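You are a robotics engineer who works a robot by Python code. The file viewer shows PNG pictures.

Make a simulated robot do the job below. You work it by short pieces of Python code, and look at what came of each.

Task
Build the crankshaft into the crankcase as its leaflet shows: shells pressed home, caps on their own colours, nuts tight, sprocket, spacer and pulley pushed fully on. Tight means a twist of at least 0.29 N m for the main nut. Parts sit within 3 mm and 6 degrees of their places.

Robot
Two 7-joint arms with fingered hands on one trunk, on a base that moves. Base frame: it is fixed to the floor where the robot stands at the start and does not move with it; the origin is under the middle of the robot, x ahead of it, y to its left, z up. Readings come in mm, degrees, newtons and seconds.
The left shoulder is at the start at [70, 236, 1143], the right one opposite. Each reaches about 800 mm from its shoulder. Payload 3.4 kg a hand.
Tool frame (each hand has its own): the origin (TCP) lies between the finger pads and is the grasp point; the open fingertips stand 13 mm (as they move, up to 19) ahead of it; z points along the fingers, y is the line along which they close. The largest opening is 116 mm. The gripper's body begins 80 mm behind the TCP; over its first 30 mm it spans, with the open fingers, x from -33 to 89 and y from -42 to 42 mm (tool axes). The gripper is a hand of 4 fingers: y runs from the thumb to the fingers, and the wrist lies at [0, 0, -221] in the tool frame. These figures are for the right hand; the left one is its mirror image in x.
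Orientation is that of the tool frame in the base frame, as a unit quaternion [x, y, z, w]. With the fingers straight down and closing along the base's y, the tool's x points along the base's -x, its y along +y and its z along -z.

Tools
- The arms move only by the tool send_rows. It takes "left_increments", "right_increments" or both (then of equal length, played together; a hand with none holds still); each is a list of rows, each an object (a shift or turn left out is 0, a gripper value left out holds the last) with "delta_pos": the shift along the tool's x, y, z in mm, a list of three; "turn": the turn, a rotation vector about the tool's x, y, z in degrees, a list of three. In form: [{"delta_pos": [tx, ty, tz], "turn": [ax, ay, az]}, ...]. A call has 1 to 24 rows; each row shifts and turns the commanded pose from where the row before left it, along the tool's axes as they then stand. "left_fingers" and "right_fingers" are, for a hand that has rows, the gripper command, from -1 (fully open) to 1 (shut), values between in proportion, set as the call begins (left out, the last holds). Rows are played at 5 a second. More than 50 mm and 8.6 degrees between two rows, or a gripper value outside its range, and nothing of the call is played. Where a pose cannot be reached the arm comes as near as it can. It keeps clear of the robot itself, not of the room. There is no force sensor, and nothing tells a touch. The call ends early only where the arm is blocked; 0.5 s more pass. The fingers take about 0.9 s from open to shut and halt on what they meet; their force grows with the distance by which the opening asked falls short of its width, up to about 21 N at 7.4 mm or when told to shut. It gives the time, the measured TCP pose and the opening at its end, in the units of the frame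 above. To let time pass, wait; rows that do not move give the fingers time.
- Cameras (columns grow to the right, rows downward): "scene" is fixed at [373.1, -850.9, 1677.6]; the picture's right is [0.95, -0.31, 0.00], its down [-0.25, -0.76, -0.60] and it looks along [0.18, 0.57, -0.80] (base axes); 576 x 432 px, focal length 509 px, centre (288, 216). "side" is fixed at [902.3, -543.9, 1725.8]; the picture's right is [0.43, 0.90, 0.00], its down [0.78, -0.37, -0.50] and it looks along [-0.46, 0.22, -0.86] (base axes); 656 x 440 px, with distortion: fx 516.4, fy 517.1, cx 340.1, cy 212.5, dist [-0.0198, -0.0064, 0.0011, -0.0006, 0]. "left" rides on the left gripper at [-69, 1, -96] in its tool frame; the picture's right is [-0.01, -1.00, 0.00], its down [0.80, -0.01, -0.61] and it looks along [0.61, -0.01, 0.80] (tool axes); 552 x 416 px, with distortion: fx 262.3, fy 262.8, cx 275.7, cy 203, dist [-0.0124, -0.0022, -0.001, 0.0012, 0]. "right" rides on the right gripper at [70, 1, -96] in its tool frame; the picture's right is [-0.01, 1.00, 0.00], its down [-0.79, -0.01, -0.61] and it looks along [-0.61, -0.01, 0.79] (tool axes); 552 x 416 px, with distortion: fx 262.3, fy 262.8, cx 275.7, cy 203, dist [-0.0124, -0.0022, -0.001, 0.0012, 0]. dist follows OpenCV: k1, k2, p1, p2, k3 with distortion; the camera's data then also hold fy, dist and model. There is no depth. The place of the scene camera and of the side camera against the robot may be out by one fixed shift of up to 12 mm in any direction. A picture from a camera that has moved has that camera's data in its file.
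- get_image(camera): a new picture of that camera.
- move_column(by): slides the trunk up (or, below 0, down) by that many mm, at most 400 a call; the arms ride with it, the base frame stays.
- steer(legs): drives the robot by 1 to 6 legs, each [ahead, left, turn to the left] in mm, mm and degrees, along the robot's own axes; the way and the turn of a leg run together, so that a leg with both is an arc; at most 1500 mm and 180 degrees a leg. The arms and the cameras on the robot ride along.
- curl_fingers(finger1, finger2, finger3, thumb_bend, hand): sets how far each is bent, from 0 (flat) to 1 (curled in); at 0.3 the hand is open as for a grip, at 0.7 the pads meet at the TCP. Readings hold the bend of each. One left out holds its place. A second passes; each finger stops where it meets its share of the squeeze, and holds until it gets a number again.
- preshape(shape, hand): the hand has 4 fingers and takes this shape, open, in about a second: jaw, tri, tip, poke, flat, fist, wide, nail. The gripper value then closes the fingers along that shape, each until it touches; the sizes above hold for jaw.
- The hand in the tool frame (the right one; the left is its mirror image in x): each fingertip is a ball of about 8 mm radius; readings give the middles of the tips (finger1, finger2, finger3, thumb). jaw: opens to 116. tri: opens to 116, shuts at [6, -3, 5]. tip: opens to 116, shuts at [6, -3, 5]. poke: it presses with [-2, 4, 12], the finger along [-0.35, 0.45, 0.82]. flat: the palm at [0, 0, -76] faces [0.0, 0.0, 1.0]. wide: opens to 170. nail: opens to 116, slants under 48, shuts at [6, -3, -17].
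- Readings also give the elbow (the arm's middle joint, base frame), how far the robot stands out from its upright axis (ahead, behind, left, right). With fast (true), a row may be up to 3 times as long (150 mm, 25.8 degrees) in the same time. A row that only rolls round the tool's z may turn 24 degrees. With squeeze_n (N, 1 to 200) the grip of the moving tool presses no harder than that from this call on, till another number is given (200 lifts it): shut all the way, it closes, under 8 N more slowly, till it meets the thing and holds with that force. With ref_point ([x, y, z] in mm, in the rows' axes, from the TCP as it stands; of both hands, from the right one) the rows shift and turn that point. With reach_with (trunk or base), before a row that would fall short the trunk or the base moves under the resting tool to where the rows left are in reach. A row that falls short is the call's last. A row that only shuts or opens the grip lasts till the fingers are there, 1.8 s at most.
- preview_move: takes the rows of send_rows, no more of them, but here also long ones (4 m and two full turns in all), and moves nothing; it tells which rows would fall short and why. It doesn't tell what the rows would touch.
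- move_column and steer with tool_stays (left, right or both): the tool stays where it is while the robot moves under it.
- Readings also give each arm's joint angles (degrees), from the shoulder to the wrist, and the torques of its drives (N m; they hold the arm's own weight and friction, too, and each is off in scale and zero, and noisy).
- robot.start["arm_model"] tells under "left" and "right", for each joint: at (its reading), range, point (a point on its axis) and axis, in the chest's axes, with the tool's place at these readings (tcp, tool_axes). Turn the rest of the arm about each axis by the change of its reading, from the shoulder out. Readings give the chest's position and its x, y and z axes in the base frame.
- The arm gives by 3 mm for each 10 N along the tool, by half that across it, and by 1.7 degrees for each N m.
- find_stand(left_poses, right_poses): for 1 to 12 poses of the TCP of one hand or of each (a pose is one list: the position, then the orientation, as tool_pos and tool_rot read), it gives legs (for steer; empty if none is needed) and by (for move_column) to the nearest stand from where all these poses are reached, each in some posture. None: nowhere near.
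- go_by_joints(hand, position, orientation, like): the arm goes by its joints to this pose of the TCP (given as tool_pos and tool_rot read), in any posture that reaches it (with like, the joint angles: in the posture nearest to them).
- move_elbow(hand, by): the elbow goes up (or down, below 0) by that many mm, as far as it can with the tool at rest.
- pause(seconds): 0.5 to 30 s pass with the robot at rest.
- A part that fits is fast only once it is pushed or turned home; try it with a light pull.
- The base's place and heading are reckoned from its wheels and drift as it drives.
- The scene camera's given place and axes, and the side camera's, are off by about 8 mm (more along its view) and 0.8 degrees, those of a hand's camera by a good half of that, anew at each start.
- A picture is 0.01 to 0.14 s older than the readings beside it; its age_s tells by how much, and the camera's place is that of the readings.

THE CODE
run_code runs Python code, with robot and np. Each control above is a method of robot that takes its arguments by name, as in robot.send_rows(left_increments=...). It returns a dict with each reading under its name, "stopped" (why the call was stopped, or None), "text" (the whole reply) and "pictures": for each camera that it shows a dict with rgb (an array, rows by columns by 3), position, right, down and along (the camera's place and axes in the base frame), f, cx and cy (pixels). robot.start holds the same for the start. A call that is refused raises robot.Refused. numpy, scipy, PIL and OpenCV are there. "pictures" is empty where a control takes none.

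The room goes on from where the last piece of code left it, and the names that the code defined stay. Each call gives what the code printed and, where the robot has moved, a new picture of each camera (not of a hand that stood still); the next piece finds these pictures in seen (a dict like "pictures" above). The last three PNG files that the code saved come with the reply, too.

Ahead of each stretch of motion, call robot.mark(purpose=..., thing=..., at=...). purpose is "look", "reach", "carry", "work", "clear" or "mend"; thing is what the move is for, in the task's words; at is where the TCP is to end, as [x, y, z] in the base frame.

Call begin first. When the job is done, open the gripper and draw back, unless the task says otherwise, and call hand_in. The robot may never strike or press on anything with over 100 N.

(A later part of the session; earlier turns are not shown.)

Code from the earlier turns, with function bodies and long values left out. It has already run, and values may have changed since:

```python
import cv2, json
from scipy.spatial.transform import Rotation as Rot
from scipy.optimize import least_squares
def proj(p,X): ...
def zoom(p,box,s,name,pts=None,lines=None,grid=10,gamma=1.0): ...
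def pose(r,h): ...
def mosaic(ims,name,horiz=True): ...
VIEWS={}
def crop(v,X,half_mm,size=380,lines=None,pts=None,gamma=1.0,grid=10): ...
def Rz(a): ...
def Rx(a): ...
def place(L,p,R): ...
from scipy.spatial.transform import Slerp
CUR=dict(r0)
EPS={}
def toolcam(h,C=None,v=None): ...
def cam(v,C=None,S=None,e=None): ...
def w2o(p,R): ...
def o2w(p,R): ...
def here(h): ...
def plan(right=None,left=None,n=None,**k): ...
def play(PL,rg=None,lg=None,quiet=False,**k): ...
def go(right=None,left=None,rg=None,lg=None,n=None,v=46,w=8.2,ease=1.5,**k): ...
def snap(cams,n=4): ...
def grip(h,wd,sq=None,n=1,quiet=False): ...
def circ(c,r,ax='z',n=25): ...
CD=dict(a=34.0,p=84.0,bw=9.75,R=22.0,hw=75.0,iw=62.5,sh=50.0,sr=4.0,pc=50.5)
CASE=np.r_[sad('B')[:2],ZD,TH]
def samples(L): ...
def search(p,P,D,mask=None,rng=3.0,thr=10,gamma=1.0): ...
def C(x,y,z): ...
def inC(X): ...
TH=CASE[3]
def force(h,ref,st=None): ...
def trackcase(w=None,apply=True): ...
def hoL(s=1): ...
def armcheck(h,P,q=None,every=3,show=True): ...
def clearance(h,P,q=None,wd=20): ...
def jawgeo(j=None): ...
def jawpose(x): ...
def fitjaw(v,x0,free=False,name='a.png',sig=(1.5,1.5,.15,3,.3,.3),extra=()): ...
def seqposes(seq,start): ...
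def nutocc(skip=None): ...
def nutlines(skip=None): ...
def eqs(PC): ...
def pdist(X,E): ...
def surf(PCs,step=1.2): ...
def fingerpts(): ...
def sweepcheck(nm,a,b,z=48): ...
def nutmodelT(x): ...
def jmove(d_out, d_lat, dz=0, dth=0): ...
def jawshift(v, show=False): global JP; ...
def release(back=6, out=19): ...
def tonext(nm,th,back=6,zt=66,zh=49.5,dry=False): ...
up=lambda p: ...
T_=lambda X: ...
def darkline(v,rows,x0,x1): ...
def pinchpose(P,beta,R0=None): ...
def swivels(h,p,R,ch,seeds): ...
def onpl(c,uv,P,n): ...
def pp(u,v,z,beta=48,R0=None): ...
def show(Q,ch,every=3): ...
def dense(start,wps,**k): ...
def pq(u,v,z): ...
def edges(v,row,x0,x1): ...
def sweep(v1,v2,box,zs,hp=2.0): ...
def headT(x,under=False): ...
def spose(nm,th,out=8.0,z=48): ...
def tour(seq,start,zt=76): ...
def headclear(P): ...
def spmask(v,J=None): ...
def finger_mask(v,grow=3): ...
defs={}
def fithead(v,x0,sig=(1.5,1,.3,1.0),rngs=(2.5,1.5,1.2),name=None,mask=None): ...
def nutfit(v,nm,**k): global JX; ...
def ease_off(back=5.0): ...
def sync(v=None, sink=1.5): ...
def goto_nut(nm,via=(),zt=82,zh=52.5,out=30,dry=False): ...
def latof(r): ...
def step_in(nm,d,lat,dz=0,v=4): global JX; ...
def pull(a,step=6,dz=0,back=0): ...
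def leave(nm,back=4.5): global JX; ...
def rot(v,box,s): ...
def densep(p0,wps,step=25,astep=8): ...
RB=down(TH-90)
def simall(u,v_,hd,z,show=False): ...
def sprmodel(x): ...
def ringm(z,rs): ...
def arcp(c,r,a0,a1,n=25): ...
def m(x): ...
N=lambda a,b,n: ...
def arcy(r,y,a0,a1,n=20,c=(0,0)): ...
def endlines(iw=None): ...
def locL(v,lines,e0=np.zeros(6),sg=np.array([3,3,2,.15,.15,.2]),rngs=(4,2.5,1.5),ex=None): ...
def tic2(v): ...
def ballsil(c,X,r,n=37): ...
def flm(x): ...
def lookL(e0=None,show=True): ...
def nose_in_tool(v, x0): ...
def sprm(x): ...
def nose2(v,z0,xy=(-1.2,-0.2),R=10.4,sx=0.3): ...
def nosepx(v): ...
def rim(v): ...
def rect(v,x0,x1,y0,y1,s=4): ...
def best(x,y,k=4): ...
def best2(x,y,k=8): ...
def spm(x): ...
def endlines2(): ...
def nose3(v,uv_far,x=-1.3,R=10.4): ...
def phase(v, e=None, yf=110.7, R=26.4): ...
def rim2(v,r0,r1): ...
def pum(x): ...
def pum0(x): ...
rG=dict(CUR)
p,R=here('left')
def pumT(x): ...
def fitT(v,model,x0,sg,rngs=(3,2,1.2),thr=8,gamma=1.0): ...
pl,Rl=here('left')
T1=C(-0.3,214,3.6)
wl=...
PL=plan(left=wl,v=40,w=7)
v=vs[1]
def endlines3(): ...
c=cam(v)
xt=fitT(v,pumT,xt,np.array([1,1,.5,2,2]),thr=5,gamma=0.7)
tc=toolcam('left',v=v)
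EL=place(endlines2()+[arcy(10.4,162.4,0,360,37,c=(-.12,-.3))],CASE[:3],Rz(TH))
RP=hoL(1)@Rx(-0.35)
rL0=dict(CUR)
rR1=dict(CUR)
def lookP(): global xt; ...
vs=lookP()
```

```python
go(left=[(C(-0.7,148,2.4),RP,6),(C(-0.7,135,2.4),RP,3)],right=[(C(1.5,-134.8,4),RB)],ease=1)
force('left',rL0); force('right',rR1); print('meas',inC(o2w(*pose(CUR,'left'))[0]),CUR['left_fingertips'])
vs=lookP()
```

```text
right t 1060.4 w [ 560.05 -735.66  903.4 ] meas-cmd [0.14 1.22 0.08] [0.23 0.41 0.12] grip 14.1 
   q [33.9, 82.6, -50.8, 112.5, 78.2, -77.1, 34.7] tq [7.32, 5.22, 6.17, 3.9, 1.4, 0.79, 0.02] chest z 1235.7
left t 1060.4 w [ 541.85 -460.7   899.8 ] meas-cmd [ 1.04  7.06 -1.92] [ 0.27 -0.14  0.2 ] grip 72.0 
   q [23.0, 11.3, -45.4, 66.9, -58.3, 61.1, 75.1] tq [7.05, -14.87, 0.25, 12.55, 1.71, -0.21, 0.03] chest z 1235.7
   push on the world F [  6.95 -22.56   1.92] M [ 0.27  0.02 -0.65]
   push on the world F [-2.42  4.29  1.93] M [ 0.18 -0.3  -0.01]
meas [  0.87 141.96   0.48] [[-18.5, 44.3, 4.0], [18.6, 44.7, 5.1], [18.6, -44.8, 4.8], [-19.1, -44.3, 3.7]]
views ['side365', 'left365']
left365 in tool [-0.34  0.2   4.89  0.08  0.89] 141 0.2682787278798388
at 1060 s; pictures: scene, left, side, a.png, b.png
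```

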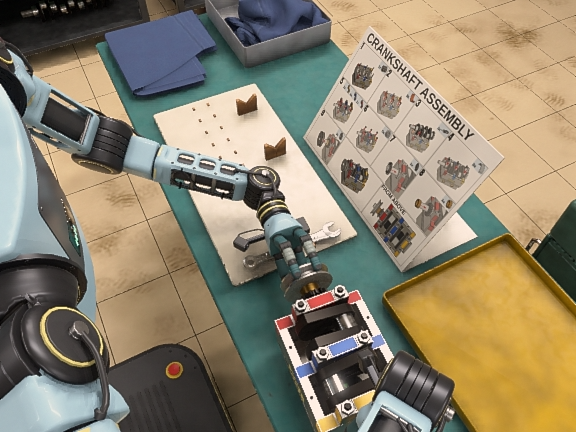

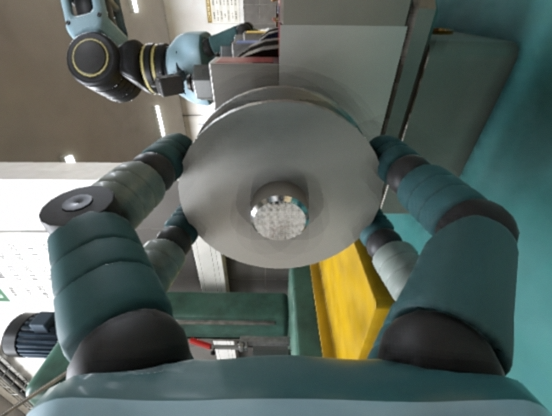

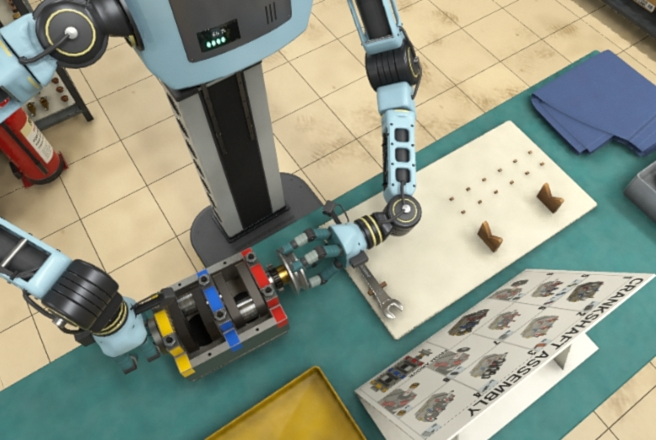

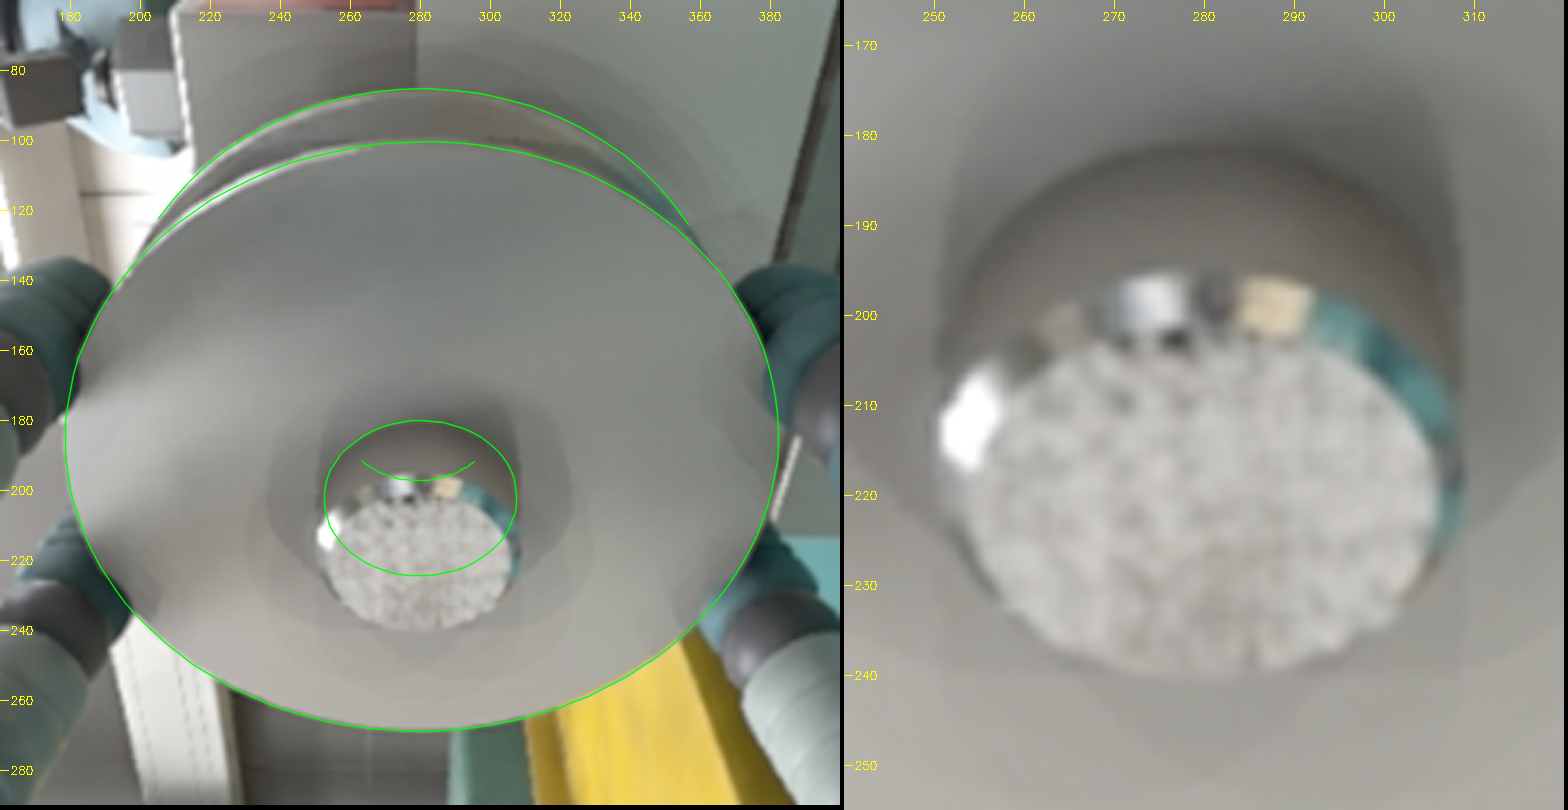

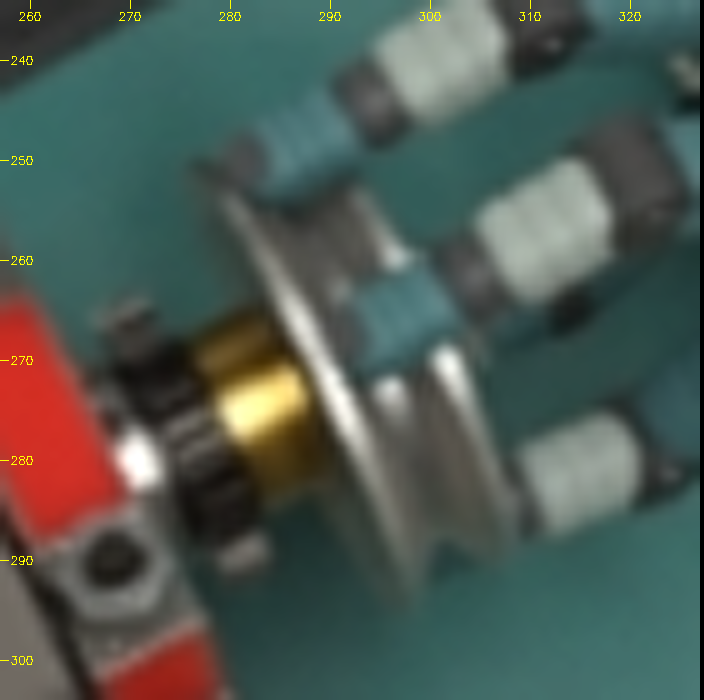

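```python
v1=vs[1]; r1=rim2(v1,232,250); print(r1,'nose end',nose3(v1,(279.5,r1),x=xt[0]),'pulley back',xt[2]-11)
go(left=[(C(-0.7,146.5,2.4),RP)],right=[(C(1.5,-135.5,4),RB)],v=4,ease=1)
force('left',rL0); force('right',rR1); print('meas',inC(o2w(*pose(CUR,'left'))[0]),CUR['left_fingertips'])
vs=lookP(); v=vs[1]; r2=rim2(v,228,250); print(r2,'nose end',nose3(v,(279.5,r2),x=xt[0]),'pulley back',xt[2]-11)
```

```text
240.11 nose end [ 10.06   0.32 -17.93] pulley back -6.105109393148445
right t 1061.9 w [ 559.05 -736.34  900.9 ] meas-cmd [-0.92  1.22 -2.42] [0.64 0.35 0.28] grip 14.1 
   q [34.0, 82.3, -50.7, 112.6, 78.1, -77.3, 34.8] tq [7.22, 6.71, 5.86, 2.23, 0.47, 0.38, 0.06] chest z 1235.2
left t 1061.9 w [ 540.91 -456.49  899.7 ] meas-cmd [ 0.91 -0.21 -2.02] [ 0.12 -0.23 -0.04] grip 72.0 
   q [22.8, 12.0, -45.1, 67.2, -57.8, 61.9, 74.9] tq [6.76, -3.75, 2.74, 8.63, 1.51, 0.28, 0.02] chest z 1235.2
   push on the world F [ 1.77 -1.28 -0.76] M [-0.14 -0.02 -0.46]
   push on the world F [-0.18  0.84  0.18] M [-0.06 -0.09 -0.05]
meas [  0.2  146.23   0.38] [[-18.5, 44.3, 4.0], [18.6, 44.7, 5.1], [18.6, -44.8, 4.8], [-19.1, -44.3, 3.7]]
views ['side366', 'left366']
left366 in tool [-0.23  0.27  5.69  0.32  1.11] 143 0.2988511804727705
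235.8 nose end [ 10.17   0.29 -15.21] pulley back -5.308222951788104
at 1062 s; pictures: scene, left, side, a.png, b.png
```

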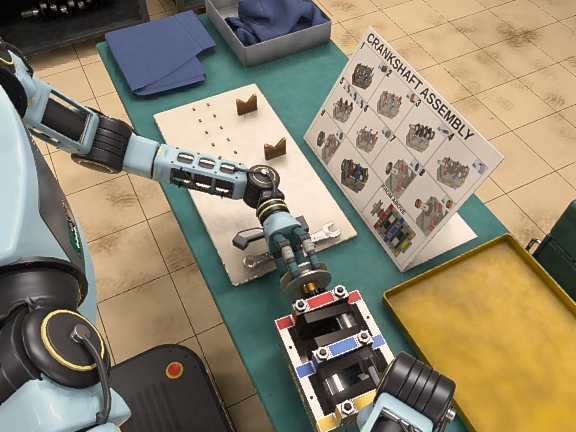

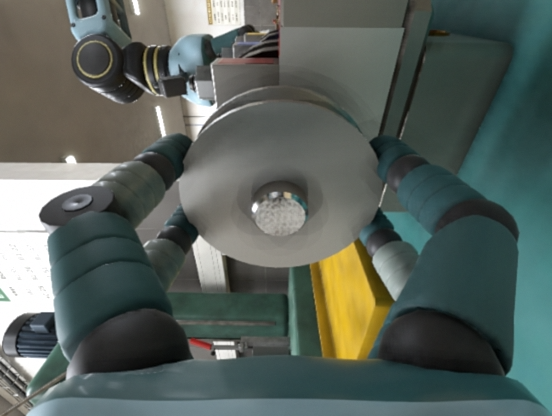

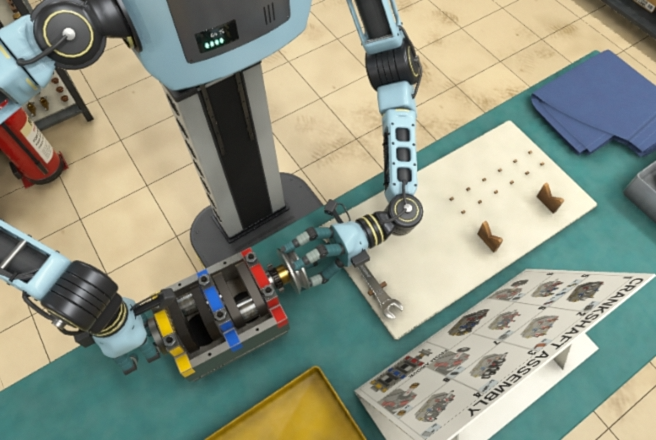

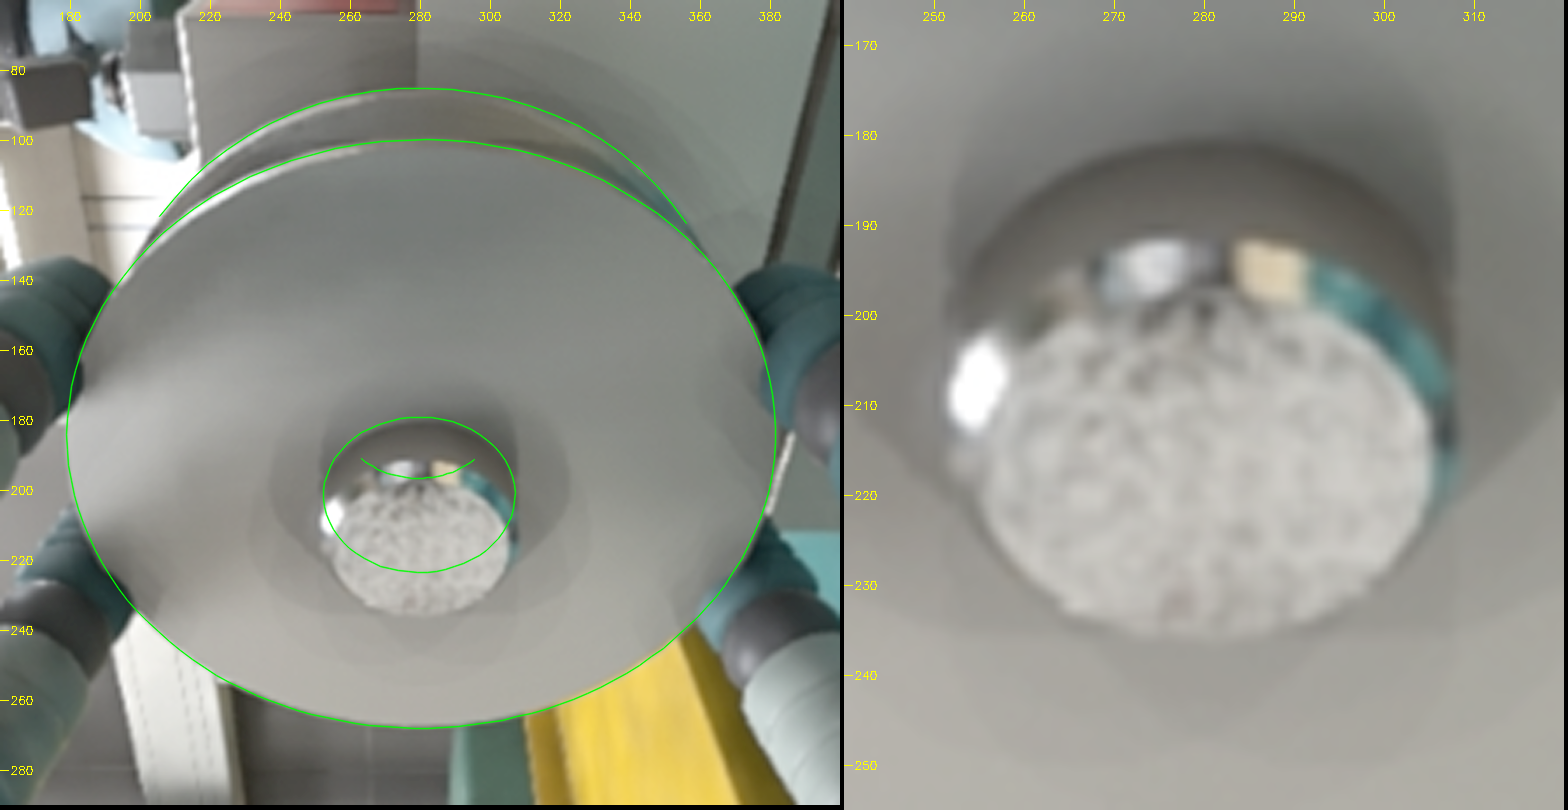

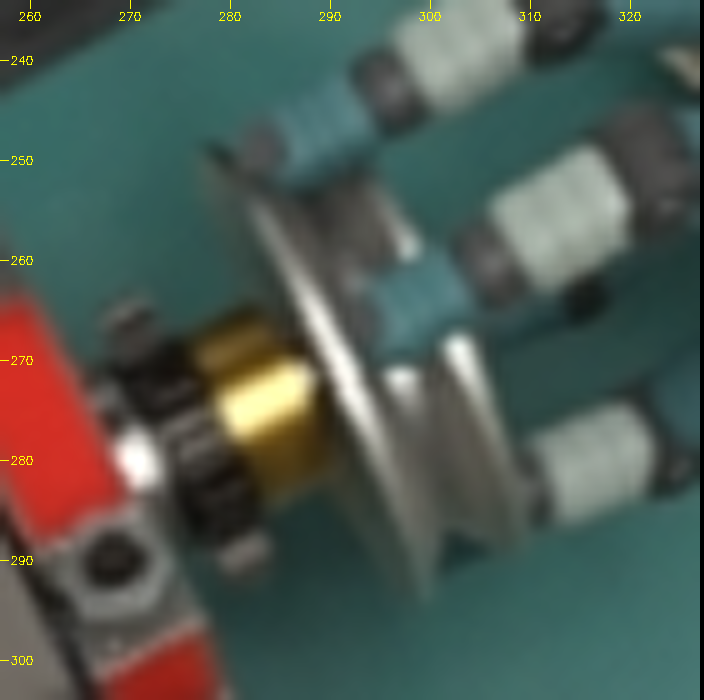

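```python
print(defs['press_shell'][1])
robot.mark(purpose='work',thing='pulley',at=w2o(C(-0.7,143,2.4),RP)[0].tolist())
go(left=[(C(-0.7,183,2.4),RP)],v=9,ease=1)
vs=lookP(); locL(vs[1],endlines3(),e0=EPS['left363'],sg=np.array([1.5,1,1.5,.15,.15,.2]))
```

```text
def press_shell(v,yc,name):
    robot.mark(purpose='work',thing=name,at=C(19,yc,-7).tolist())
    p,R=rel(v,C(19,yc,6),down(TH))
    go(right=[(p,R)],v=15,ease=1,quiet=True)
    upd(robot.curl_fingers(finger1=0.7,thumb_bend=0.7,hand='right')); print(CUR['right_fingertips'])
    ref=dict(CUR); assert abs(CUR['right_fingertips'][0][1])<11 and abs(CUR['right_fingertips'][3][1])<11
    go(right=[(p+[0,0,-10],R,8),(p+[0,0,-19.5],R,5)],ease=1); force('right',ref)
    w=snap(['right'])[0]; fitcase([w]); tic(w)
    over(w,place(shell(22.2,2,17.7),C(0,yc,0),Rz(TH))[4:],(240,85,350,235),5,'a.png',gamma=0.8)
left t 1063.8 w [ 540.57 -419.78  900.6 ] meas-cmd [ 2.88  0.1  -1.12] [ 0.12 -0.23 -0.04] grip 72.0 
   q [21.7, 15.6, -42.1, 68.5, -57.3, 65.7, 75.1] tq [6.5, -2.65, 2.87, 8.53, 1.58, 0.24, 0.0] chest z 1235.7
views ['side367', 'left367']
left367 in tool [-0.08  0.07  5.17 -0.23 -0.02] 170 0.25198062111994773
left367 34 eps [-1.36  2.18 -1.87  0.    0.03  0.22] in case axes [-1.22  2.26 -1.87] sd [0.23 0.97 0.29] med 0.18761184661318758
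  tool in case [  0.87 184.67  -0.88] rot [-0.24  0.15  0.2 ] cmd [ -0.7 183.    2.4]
at 1064 s; pictures: scene, left, side, a.png, b.png
```

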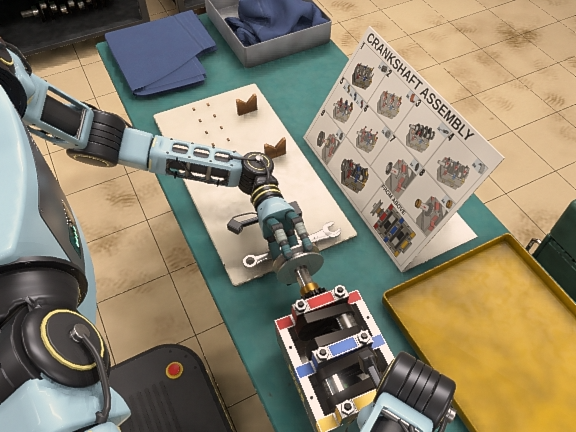

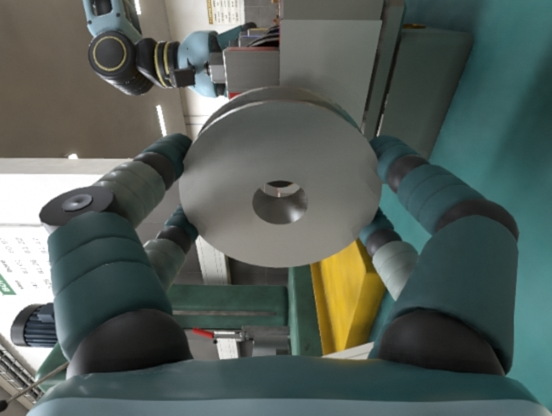

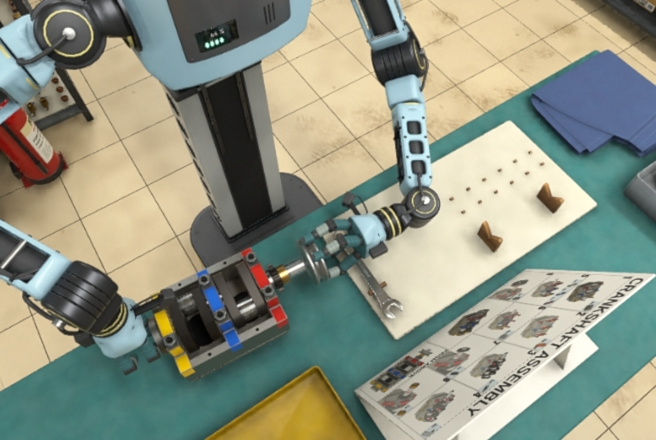

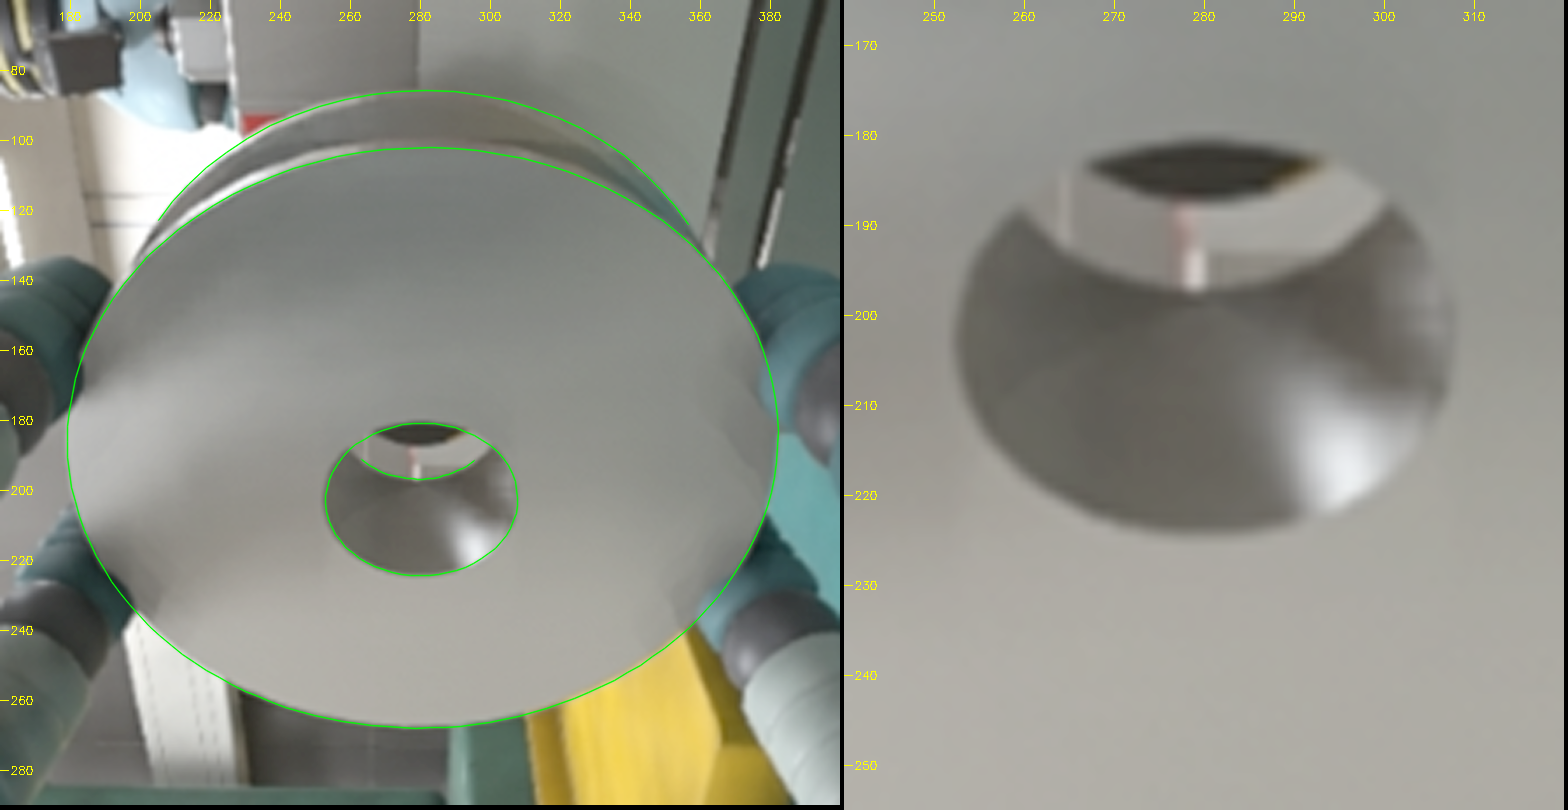

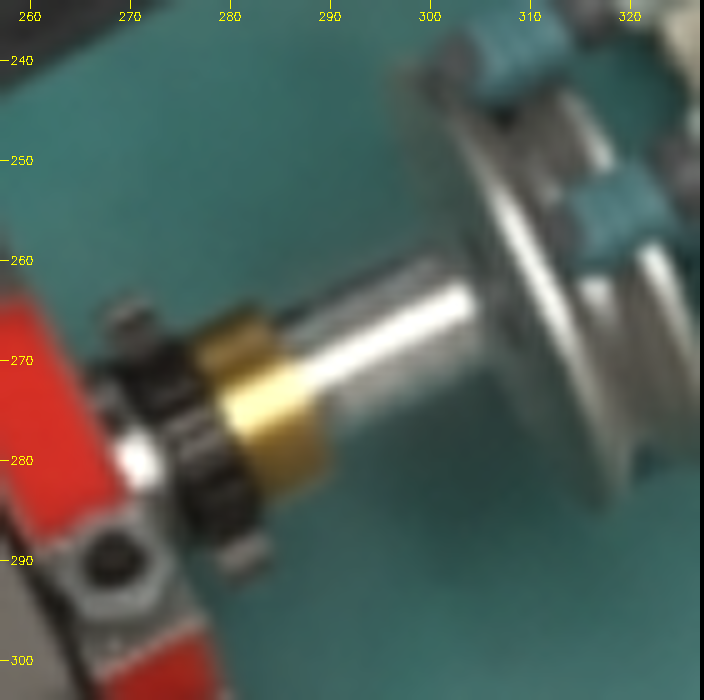

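```python
rL0=dict(CUR)
RP=hoL(1)@Rx(-0.2)
go(left=[(C(-1.0,172,2.5),RP,4),(C(-1.0,147,2.5),RP,7)],ease=1,quiet=True); force('left',rL0)
y=inC(o2w(*pose(CUR,'left'))[0])[1]; print(y); assert y<149.5
go(left=[(C(-1.0,126,2.5),RP)],right=[(C(1.5,-131.8,4),RB)],v=3.5,ease=1)
force('left',rL0); force('right',rR1); print('meas',inC(o2w(*pose(CUR,'left'))[0]),CUR['left_fingertips'],CUR['right_fingertips'])
vs=lookP(); v=vs[1]; r2=rim2(v,228,250); print(r2,'nose end',nose3(v,(279.5,r2),x=xt[0]),'pulley back',xt[2]-11); trackcase(vs[0],apply=False)
```

```text
push on the world F [ 2.95 -3.05  0.26] M [ 0.33  0.06 -0.2 ]
145.5827851031182
right t 1067.8 w [ 559.26 -735.25  903.1 ] meas-cmd [-0.44 -1.37 -0.22] [ 0.07  0.41 -0.04] grip 14.2 
   q [33.9, 82.2, -50.7, 112.2, 77.9, -77.4, 34.8] tq [8.91, -1.11, 7.1, 7.98, 3.47, 2.17, 0.0] chest z 1235.8
left t 1067.8 w [ 541.53 -462.3   899.5 ] meas-cmd [ 0.36 14.46 -2.32] [ 0.29 -0.22  0.12] grip 70.8 
   q [23.0, 10.4, -44.9, 65.9, -59.1, 61.5, 75.1] tq [7.39, -27.36, -2.89, 14.36, 1.38, -0.96, 0.04] chest z 1235.8
   push on the world F [ 22.87 -48.91  -4.28] M [-0.59 -0.02 -2.99]
   push on the world F [ 0.38 18.73  3.47] M [-0.5   0.59  0.01]
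meas [  0.45 140.39   0.18] [[-18.4, 45.1, 3.7], [19.3, 46.5, 3.2], [19.7, -45.1, 3.5], [-19.1, -44.3, 3.7]] [[18.5, 15.3, 4.6], [-19.4, 13.8, 3.6], [-19.5, -14.8, 4.8], [18.8, -13.4, 3.6]]
views ['side368', 'left368']
left368 in tool [-0.31  0.65  3.95 -0.33  0.72] 150 0.3228654477843743
241.15 nose end [ 10.09   0.33 -18.52] pulley back -7.049935919734327
case moved [ 0.06  0.6  -0.    0.01]
at 1068 s; pictures: scene, left, side, a.png, b.png
```

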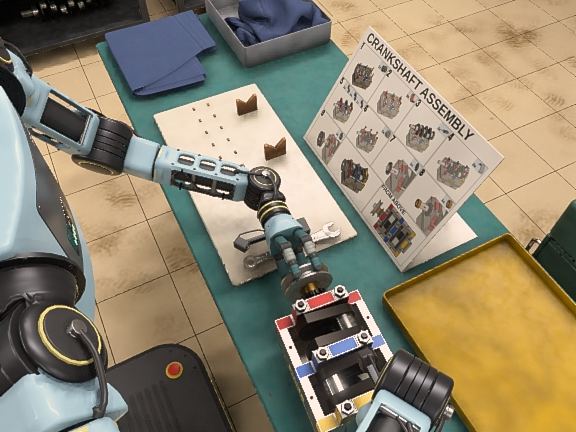

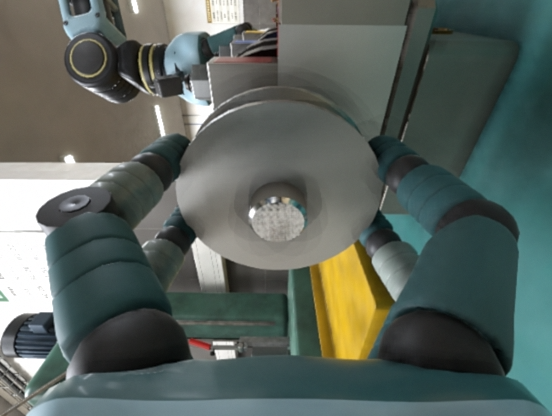

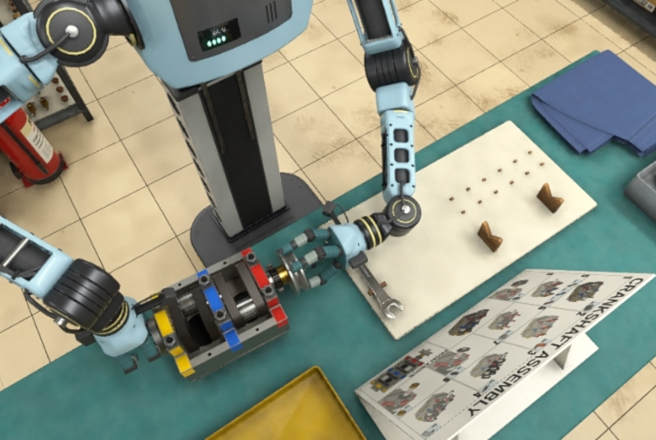

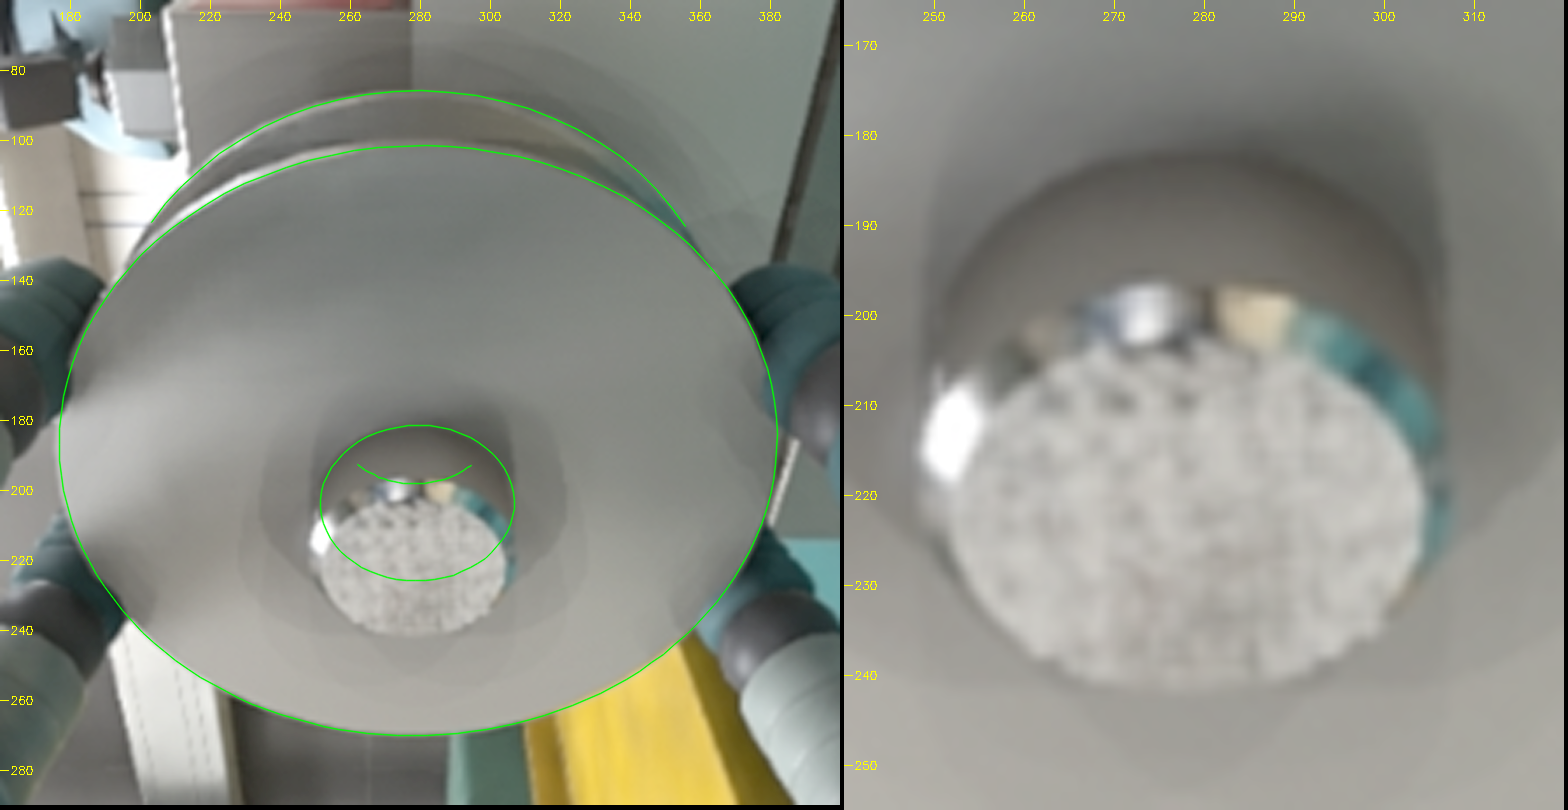

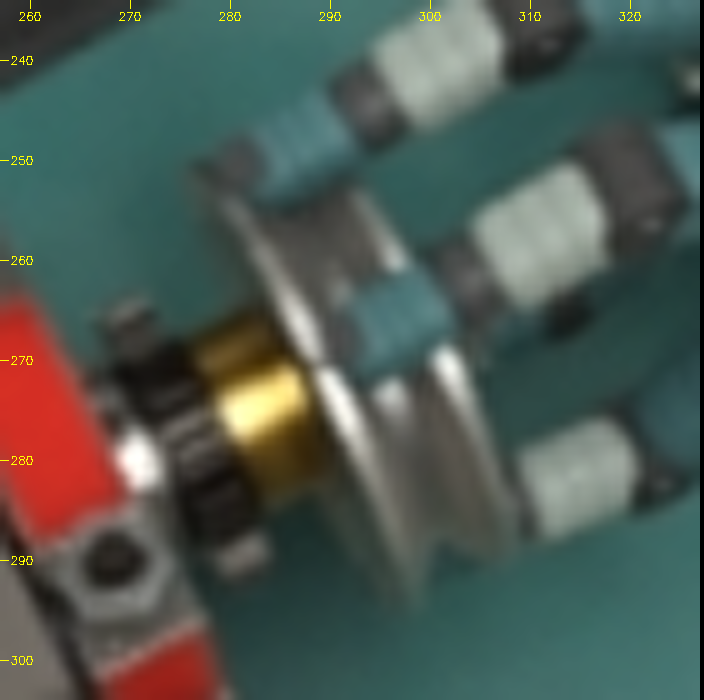

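```python
def prot(v):
    # rows of the bore's near rim and of the nose's far rim: their difference tells the stand-out
    g=cv2.GaussianBlur(VIEWS[v]['pic']['rgb'].astype(np.float32).mean(2),(0,0),0.6); s=g[174:190,275:284].mean(1); d=s[:-1]-s[1:]; k=d[1:-1].argmax()+1; a,b,c=d[k-1:k+2]
    rb=174+k+1+0.5*(a-c)/(a-2*b+c); s=g[228:250,275:284].mean(1); d=s[:-1]-s[1:]; k=d[1:-1].argmax()+1; a,b,c=d[k-1:k+2]; rn=228+k+1+0.5*(a-c)/(a-2*b+c)
    tc=toolcam('left',v=v); zb=onpl(tc,np.array([279.5,rb]),np.array([-0.3-12.0,0,0]),np.array([1.,0,0]))[2]; zn=nose3(v,(279.5,rn),x=-0.3)[2]
    return np.round([rb,rn,zb,zn,zb-zn],2)
for w_ in ('left365','left366','left368'): print(w_,prot(w_))
go(left=[(C(-1.0,143.3,2.5),RP)],right=[(C(1.5,-135.5,4),RB)],v=4,ease=1,quiet=True)
v=snap(['left'])[0]; print(143.3,prot(v),CUR['left_joint torques']); force('left',rL0)
go(left=[(C(-1.0,145.2,2.5),RP)],v=1.0,ease=0.5,quiet=True)
v=snap(['left'])[0]; print(145.2,prot(v),CUR['left_joint torques']); force('left',rL0)
```

```text
left365 [180.68 240.21  -6.04 -17.95  11.91]
left366 [180.37 235.92  -5.8  -15.35   9.55]
left368 [181.51 241.49  -6.67 -18.7   12.04]
views ['left369']
143.3 [180.89 240.65  -6.2  -18.21  12.01] [6.01, -5.55, 2.07, 9.07, 1.41, 0.27, -0.03]
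   push on the world F [ 1.92 -5.43 -1.03] M [-0.1  -0.04 -0.39]
views ['left370']
145.2 [180.85 237.02  -6.17 -16.03   9.86] [7.34, -3.79, 2.86, 8.92, 1.6, 0.12, 0.06]
   push on the world F [ 2.54 -2.22  0.43] M [ 0.12  0.07 -0.41]
at 1070 s; pictures: scene, left, side
```

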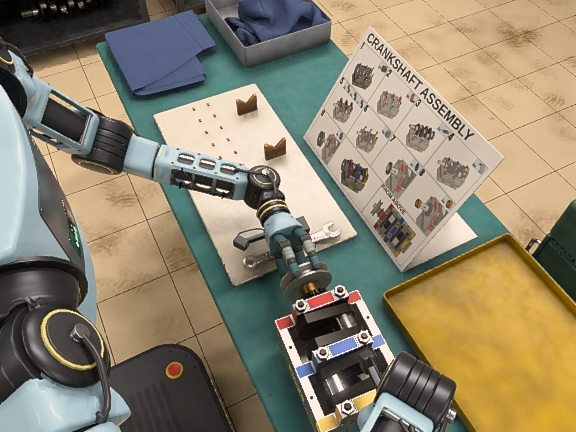

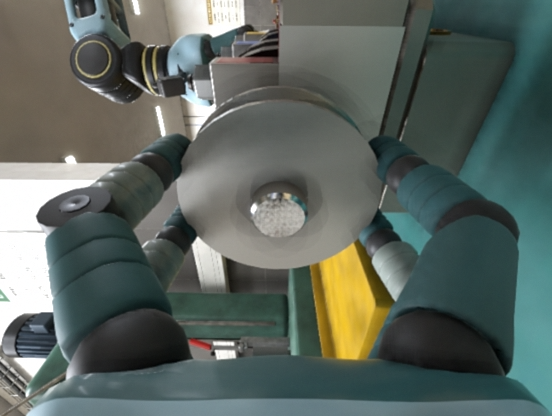

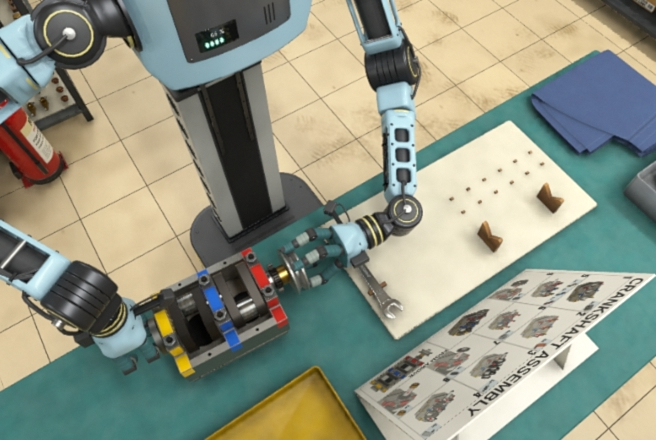

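```python
go(left=[(C(-1.0,140.5,2.3),RP)],v=3,ease=0.6,quiet=True)
v=snap(['left'])[0]; print(prot(v),CUR['left_joint torques'])
robot.mark(purpose='clear',thing='pulley',at=w2o(C(0,200,3),RP)[0].tolist())
grip('left',100)
vs=lookP(); print(prot(vs[1]))
```

```text
views ['left371']
[180.91 230.63  -6.22 -12.02   5.8 ] [6.33, -8.0, 1.42, 8.88, 1.19, 0.19, 0.01]
left t 1072.4 w [ 540.42 -462.88  899.8 ] meas-cmd [ 0.36 -0.6  -1.82] [ 0.04 -0.15 -0.13] grip 98.9 
   q [22.8, 10.9, -45.0, 66.5, -58.6, 61.6, 74.9] tq [5.87, -3.0, 2.14, 7.25, 0.84, 0.13, 0.0] chest z 1235.4
   tips [[-18.5, 58.1, 3.6], [18.4, 57.3, 5.2], [18.9, -58.1, 4.8], [-19.2, -57.8, 3.7]]
views ['side372', 'left372']
left372 in tool [-0.28 -0.29  2.07  0.39  1.75] 160 0.3176588497004482
[184.79 246.52  -9.1  -21.6   12.51]
at 1072 s; pictures: scene, left, side, a.png, b.png
```

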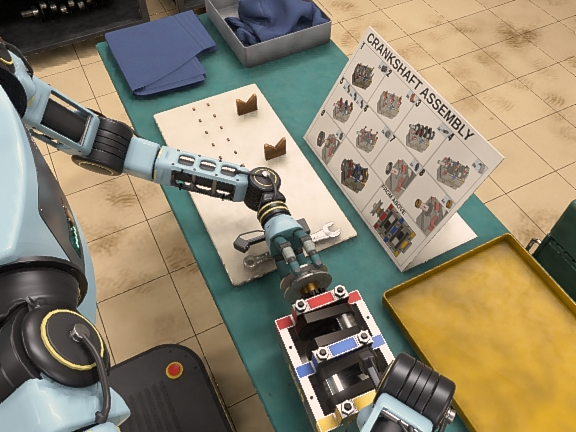

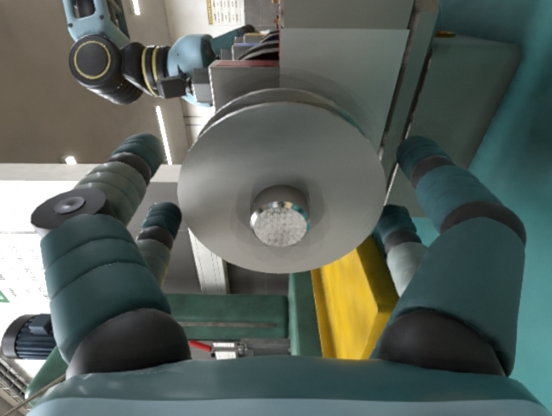

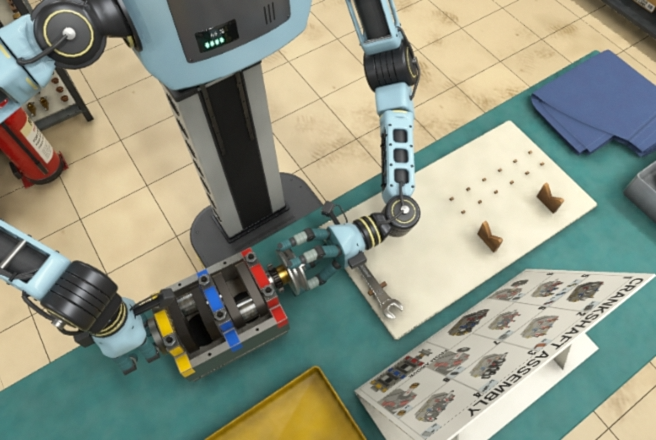

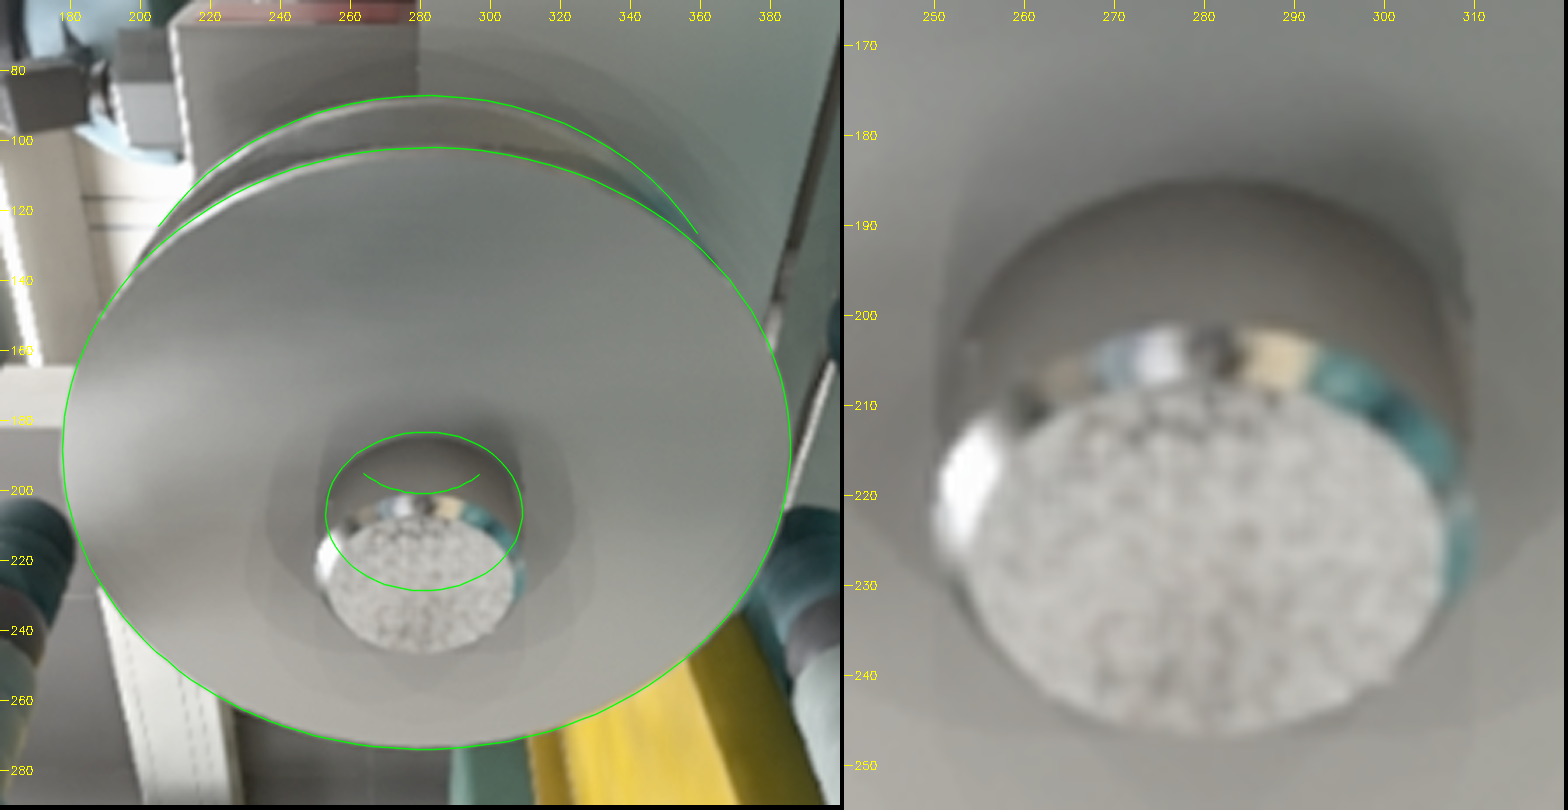

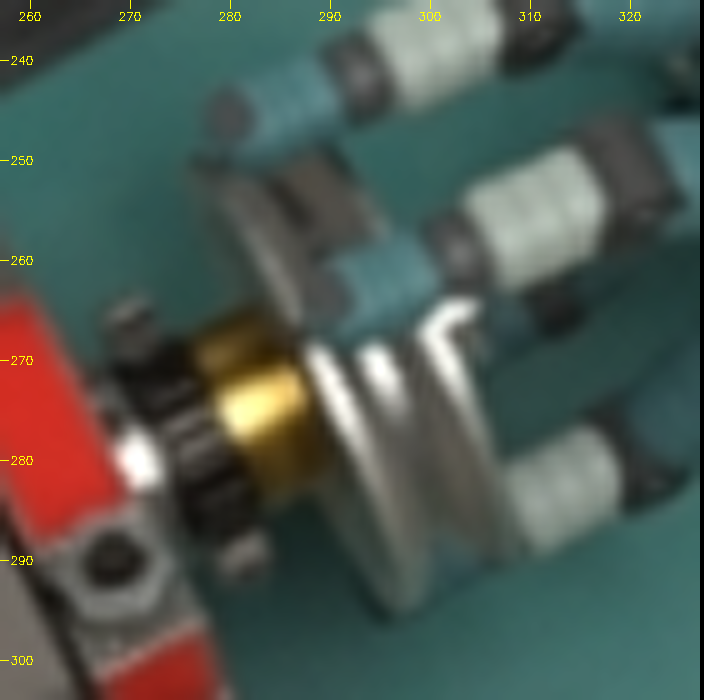

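```python
wl=[(C(-1,165,2.5),RP,16),(C(-1,215,6),RP,35),(C(-15,275,85),RP@Rx(20))]
wr=[(C(1.5,-152,6),RB,12),(C(1.5,-175,40),RB,30),(C(-10,-205,135),RB)]
PL=plan(right=wr,left=wl,ease=1)
for h in PL: armcheck(h,PL[h],every=3); clearance(h,PL[h])
print([inC(o2w(*x)[0]).round().tolist() for x in PL['left']]); print([inC(o2w(*x)[0]).round().tolist() for x in PL['right']])
print((RP@Rx(20))[:,2])
```

```text
0 [ 34  83 -51 112  78 -77  34] elbow [ 192 -933 1199] wrist [ 460 -808 1125] tcp [ 460 -808  904]
3 [ 36  90 -48 111  86 -79  28] elbow [ 173 -939 1230] wrist [ 456 -845 1168] tcp [ 456 -845  947]
6 [ 42  99 -42 112  96 -87  22] elbow [ 147 -940 1266] wrist [ 444 -872 1256] tcp [ 444 -872 1034]
right 7 case clearance 26 lowest 971 end q [ 42  99 -42 112  96 -87  22] margin J6 28
0 [ 23  12 -45  67 -58  62  76] elbow [ 240 -154  992] wrist [ 491 -300  901] tcp [ 476 -521  902]
3 [ 21  22 -41  75 -56  66  79] elbow [ 228 -104 1001] wrist [ 494 -229  920] tcp [ 480 -449  913]
6 [ 28  43 -43 102 -66  61 107] elbow [ 229  -19 1056] wrist [ 485 -185 1059] tcp [ 471 -393  984]
left 7 case clearance 51 lowest 839 end q [ 28  43 -43 102 -66  61 107] margin J2 35
[[-1.0, 147.0, 2.0], [-1.0, 163.0, 3.0], [-1.0, 190.0, 4.0], [-2.0, 219.0, 14.0], [-7.0, 242.0, 42.0], [-13.0, 265.0, 71.0], [-15.0, 275.0, 85.0]]
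[[2.0, -140.0, 5.0], [2.0, -150.0, 7.0], [2.0, -163.0, 22.0], [0.0, -177.0, 47.0], [-4.0, -189.0, 83.0], [-8.0, -200.0, 119.0], [-10.0, -205.0, 135.0]]
[ 0.06 -0.94 -0.34]
at 1072 s; pictures: none, as the robot has not moved
```

```python
robot.mark(purpose='clear',thing='pulley',at=w2o(*wl[-1][:2])[0].tolist())
play(PL,rg=60,lg=104)
vs=snap(['scene','side','left','right'],n=6)
trackcase(vs[1],apply=False)
mosaic([crop(vs[0],C(0,30,0),150,900,grid=0),crop(vs[1],C(0,30,0),160,900,grid=0)],'a.png')
mosaic([zoom(cam(vs[2]),(120,0,440,240),4,None,grid=20,gamma=0.8)],'b.png')
```

```text
right t 1074.6 w [ 552.93 -808.27 1032.9 ] meas-cmd [ 0.09 -0.61 -1.42] [0.55 0.43 0.28] grip 59.8 
   q [40.8, 99.2, -41.5, 111.7, 96.9, -87.2, 21.1] tq [5.77, 8.74, 6.07, -0.31, 0.09, -0.05, 0.02] chest z 1235.6
left t 1074.6 w [ 518.71 -330.3   986.2 ] meas-cmd [ 1.1  -1.36  1.88] [ 0.08  0.17 -0.11] grip 102.6 
   q [27.7, 42.9, -42.6, 102.9, -66.4, 60.5, 107.5] tq [6.2, 3.6, 4.31, 5.86, 0.75, -0.22, 0.04] chest z 1235.6
views ['scene373', 'side373', 'left373', 'right373']
case moved [ 0.03  0.59 -0.   -0.07]
at 1075 s; pictures: scene, right, left, side, a.png, b.png
```

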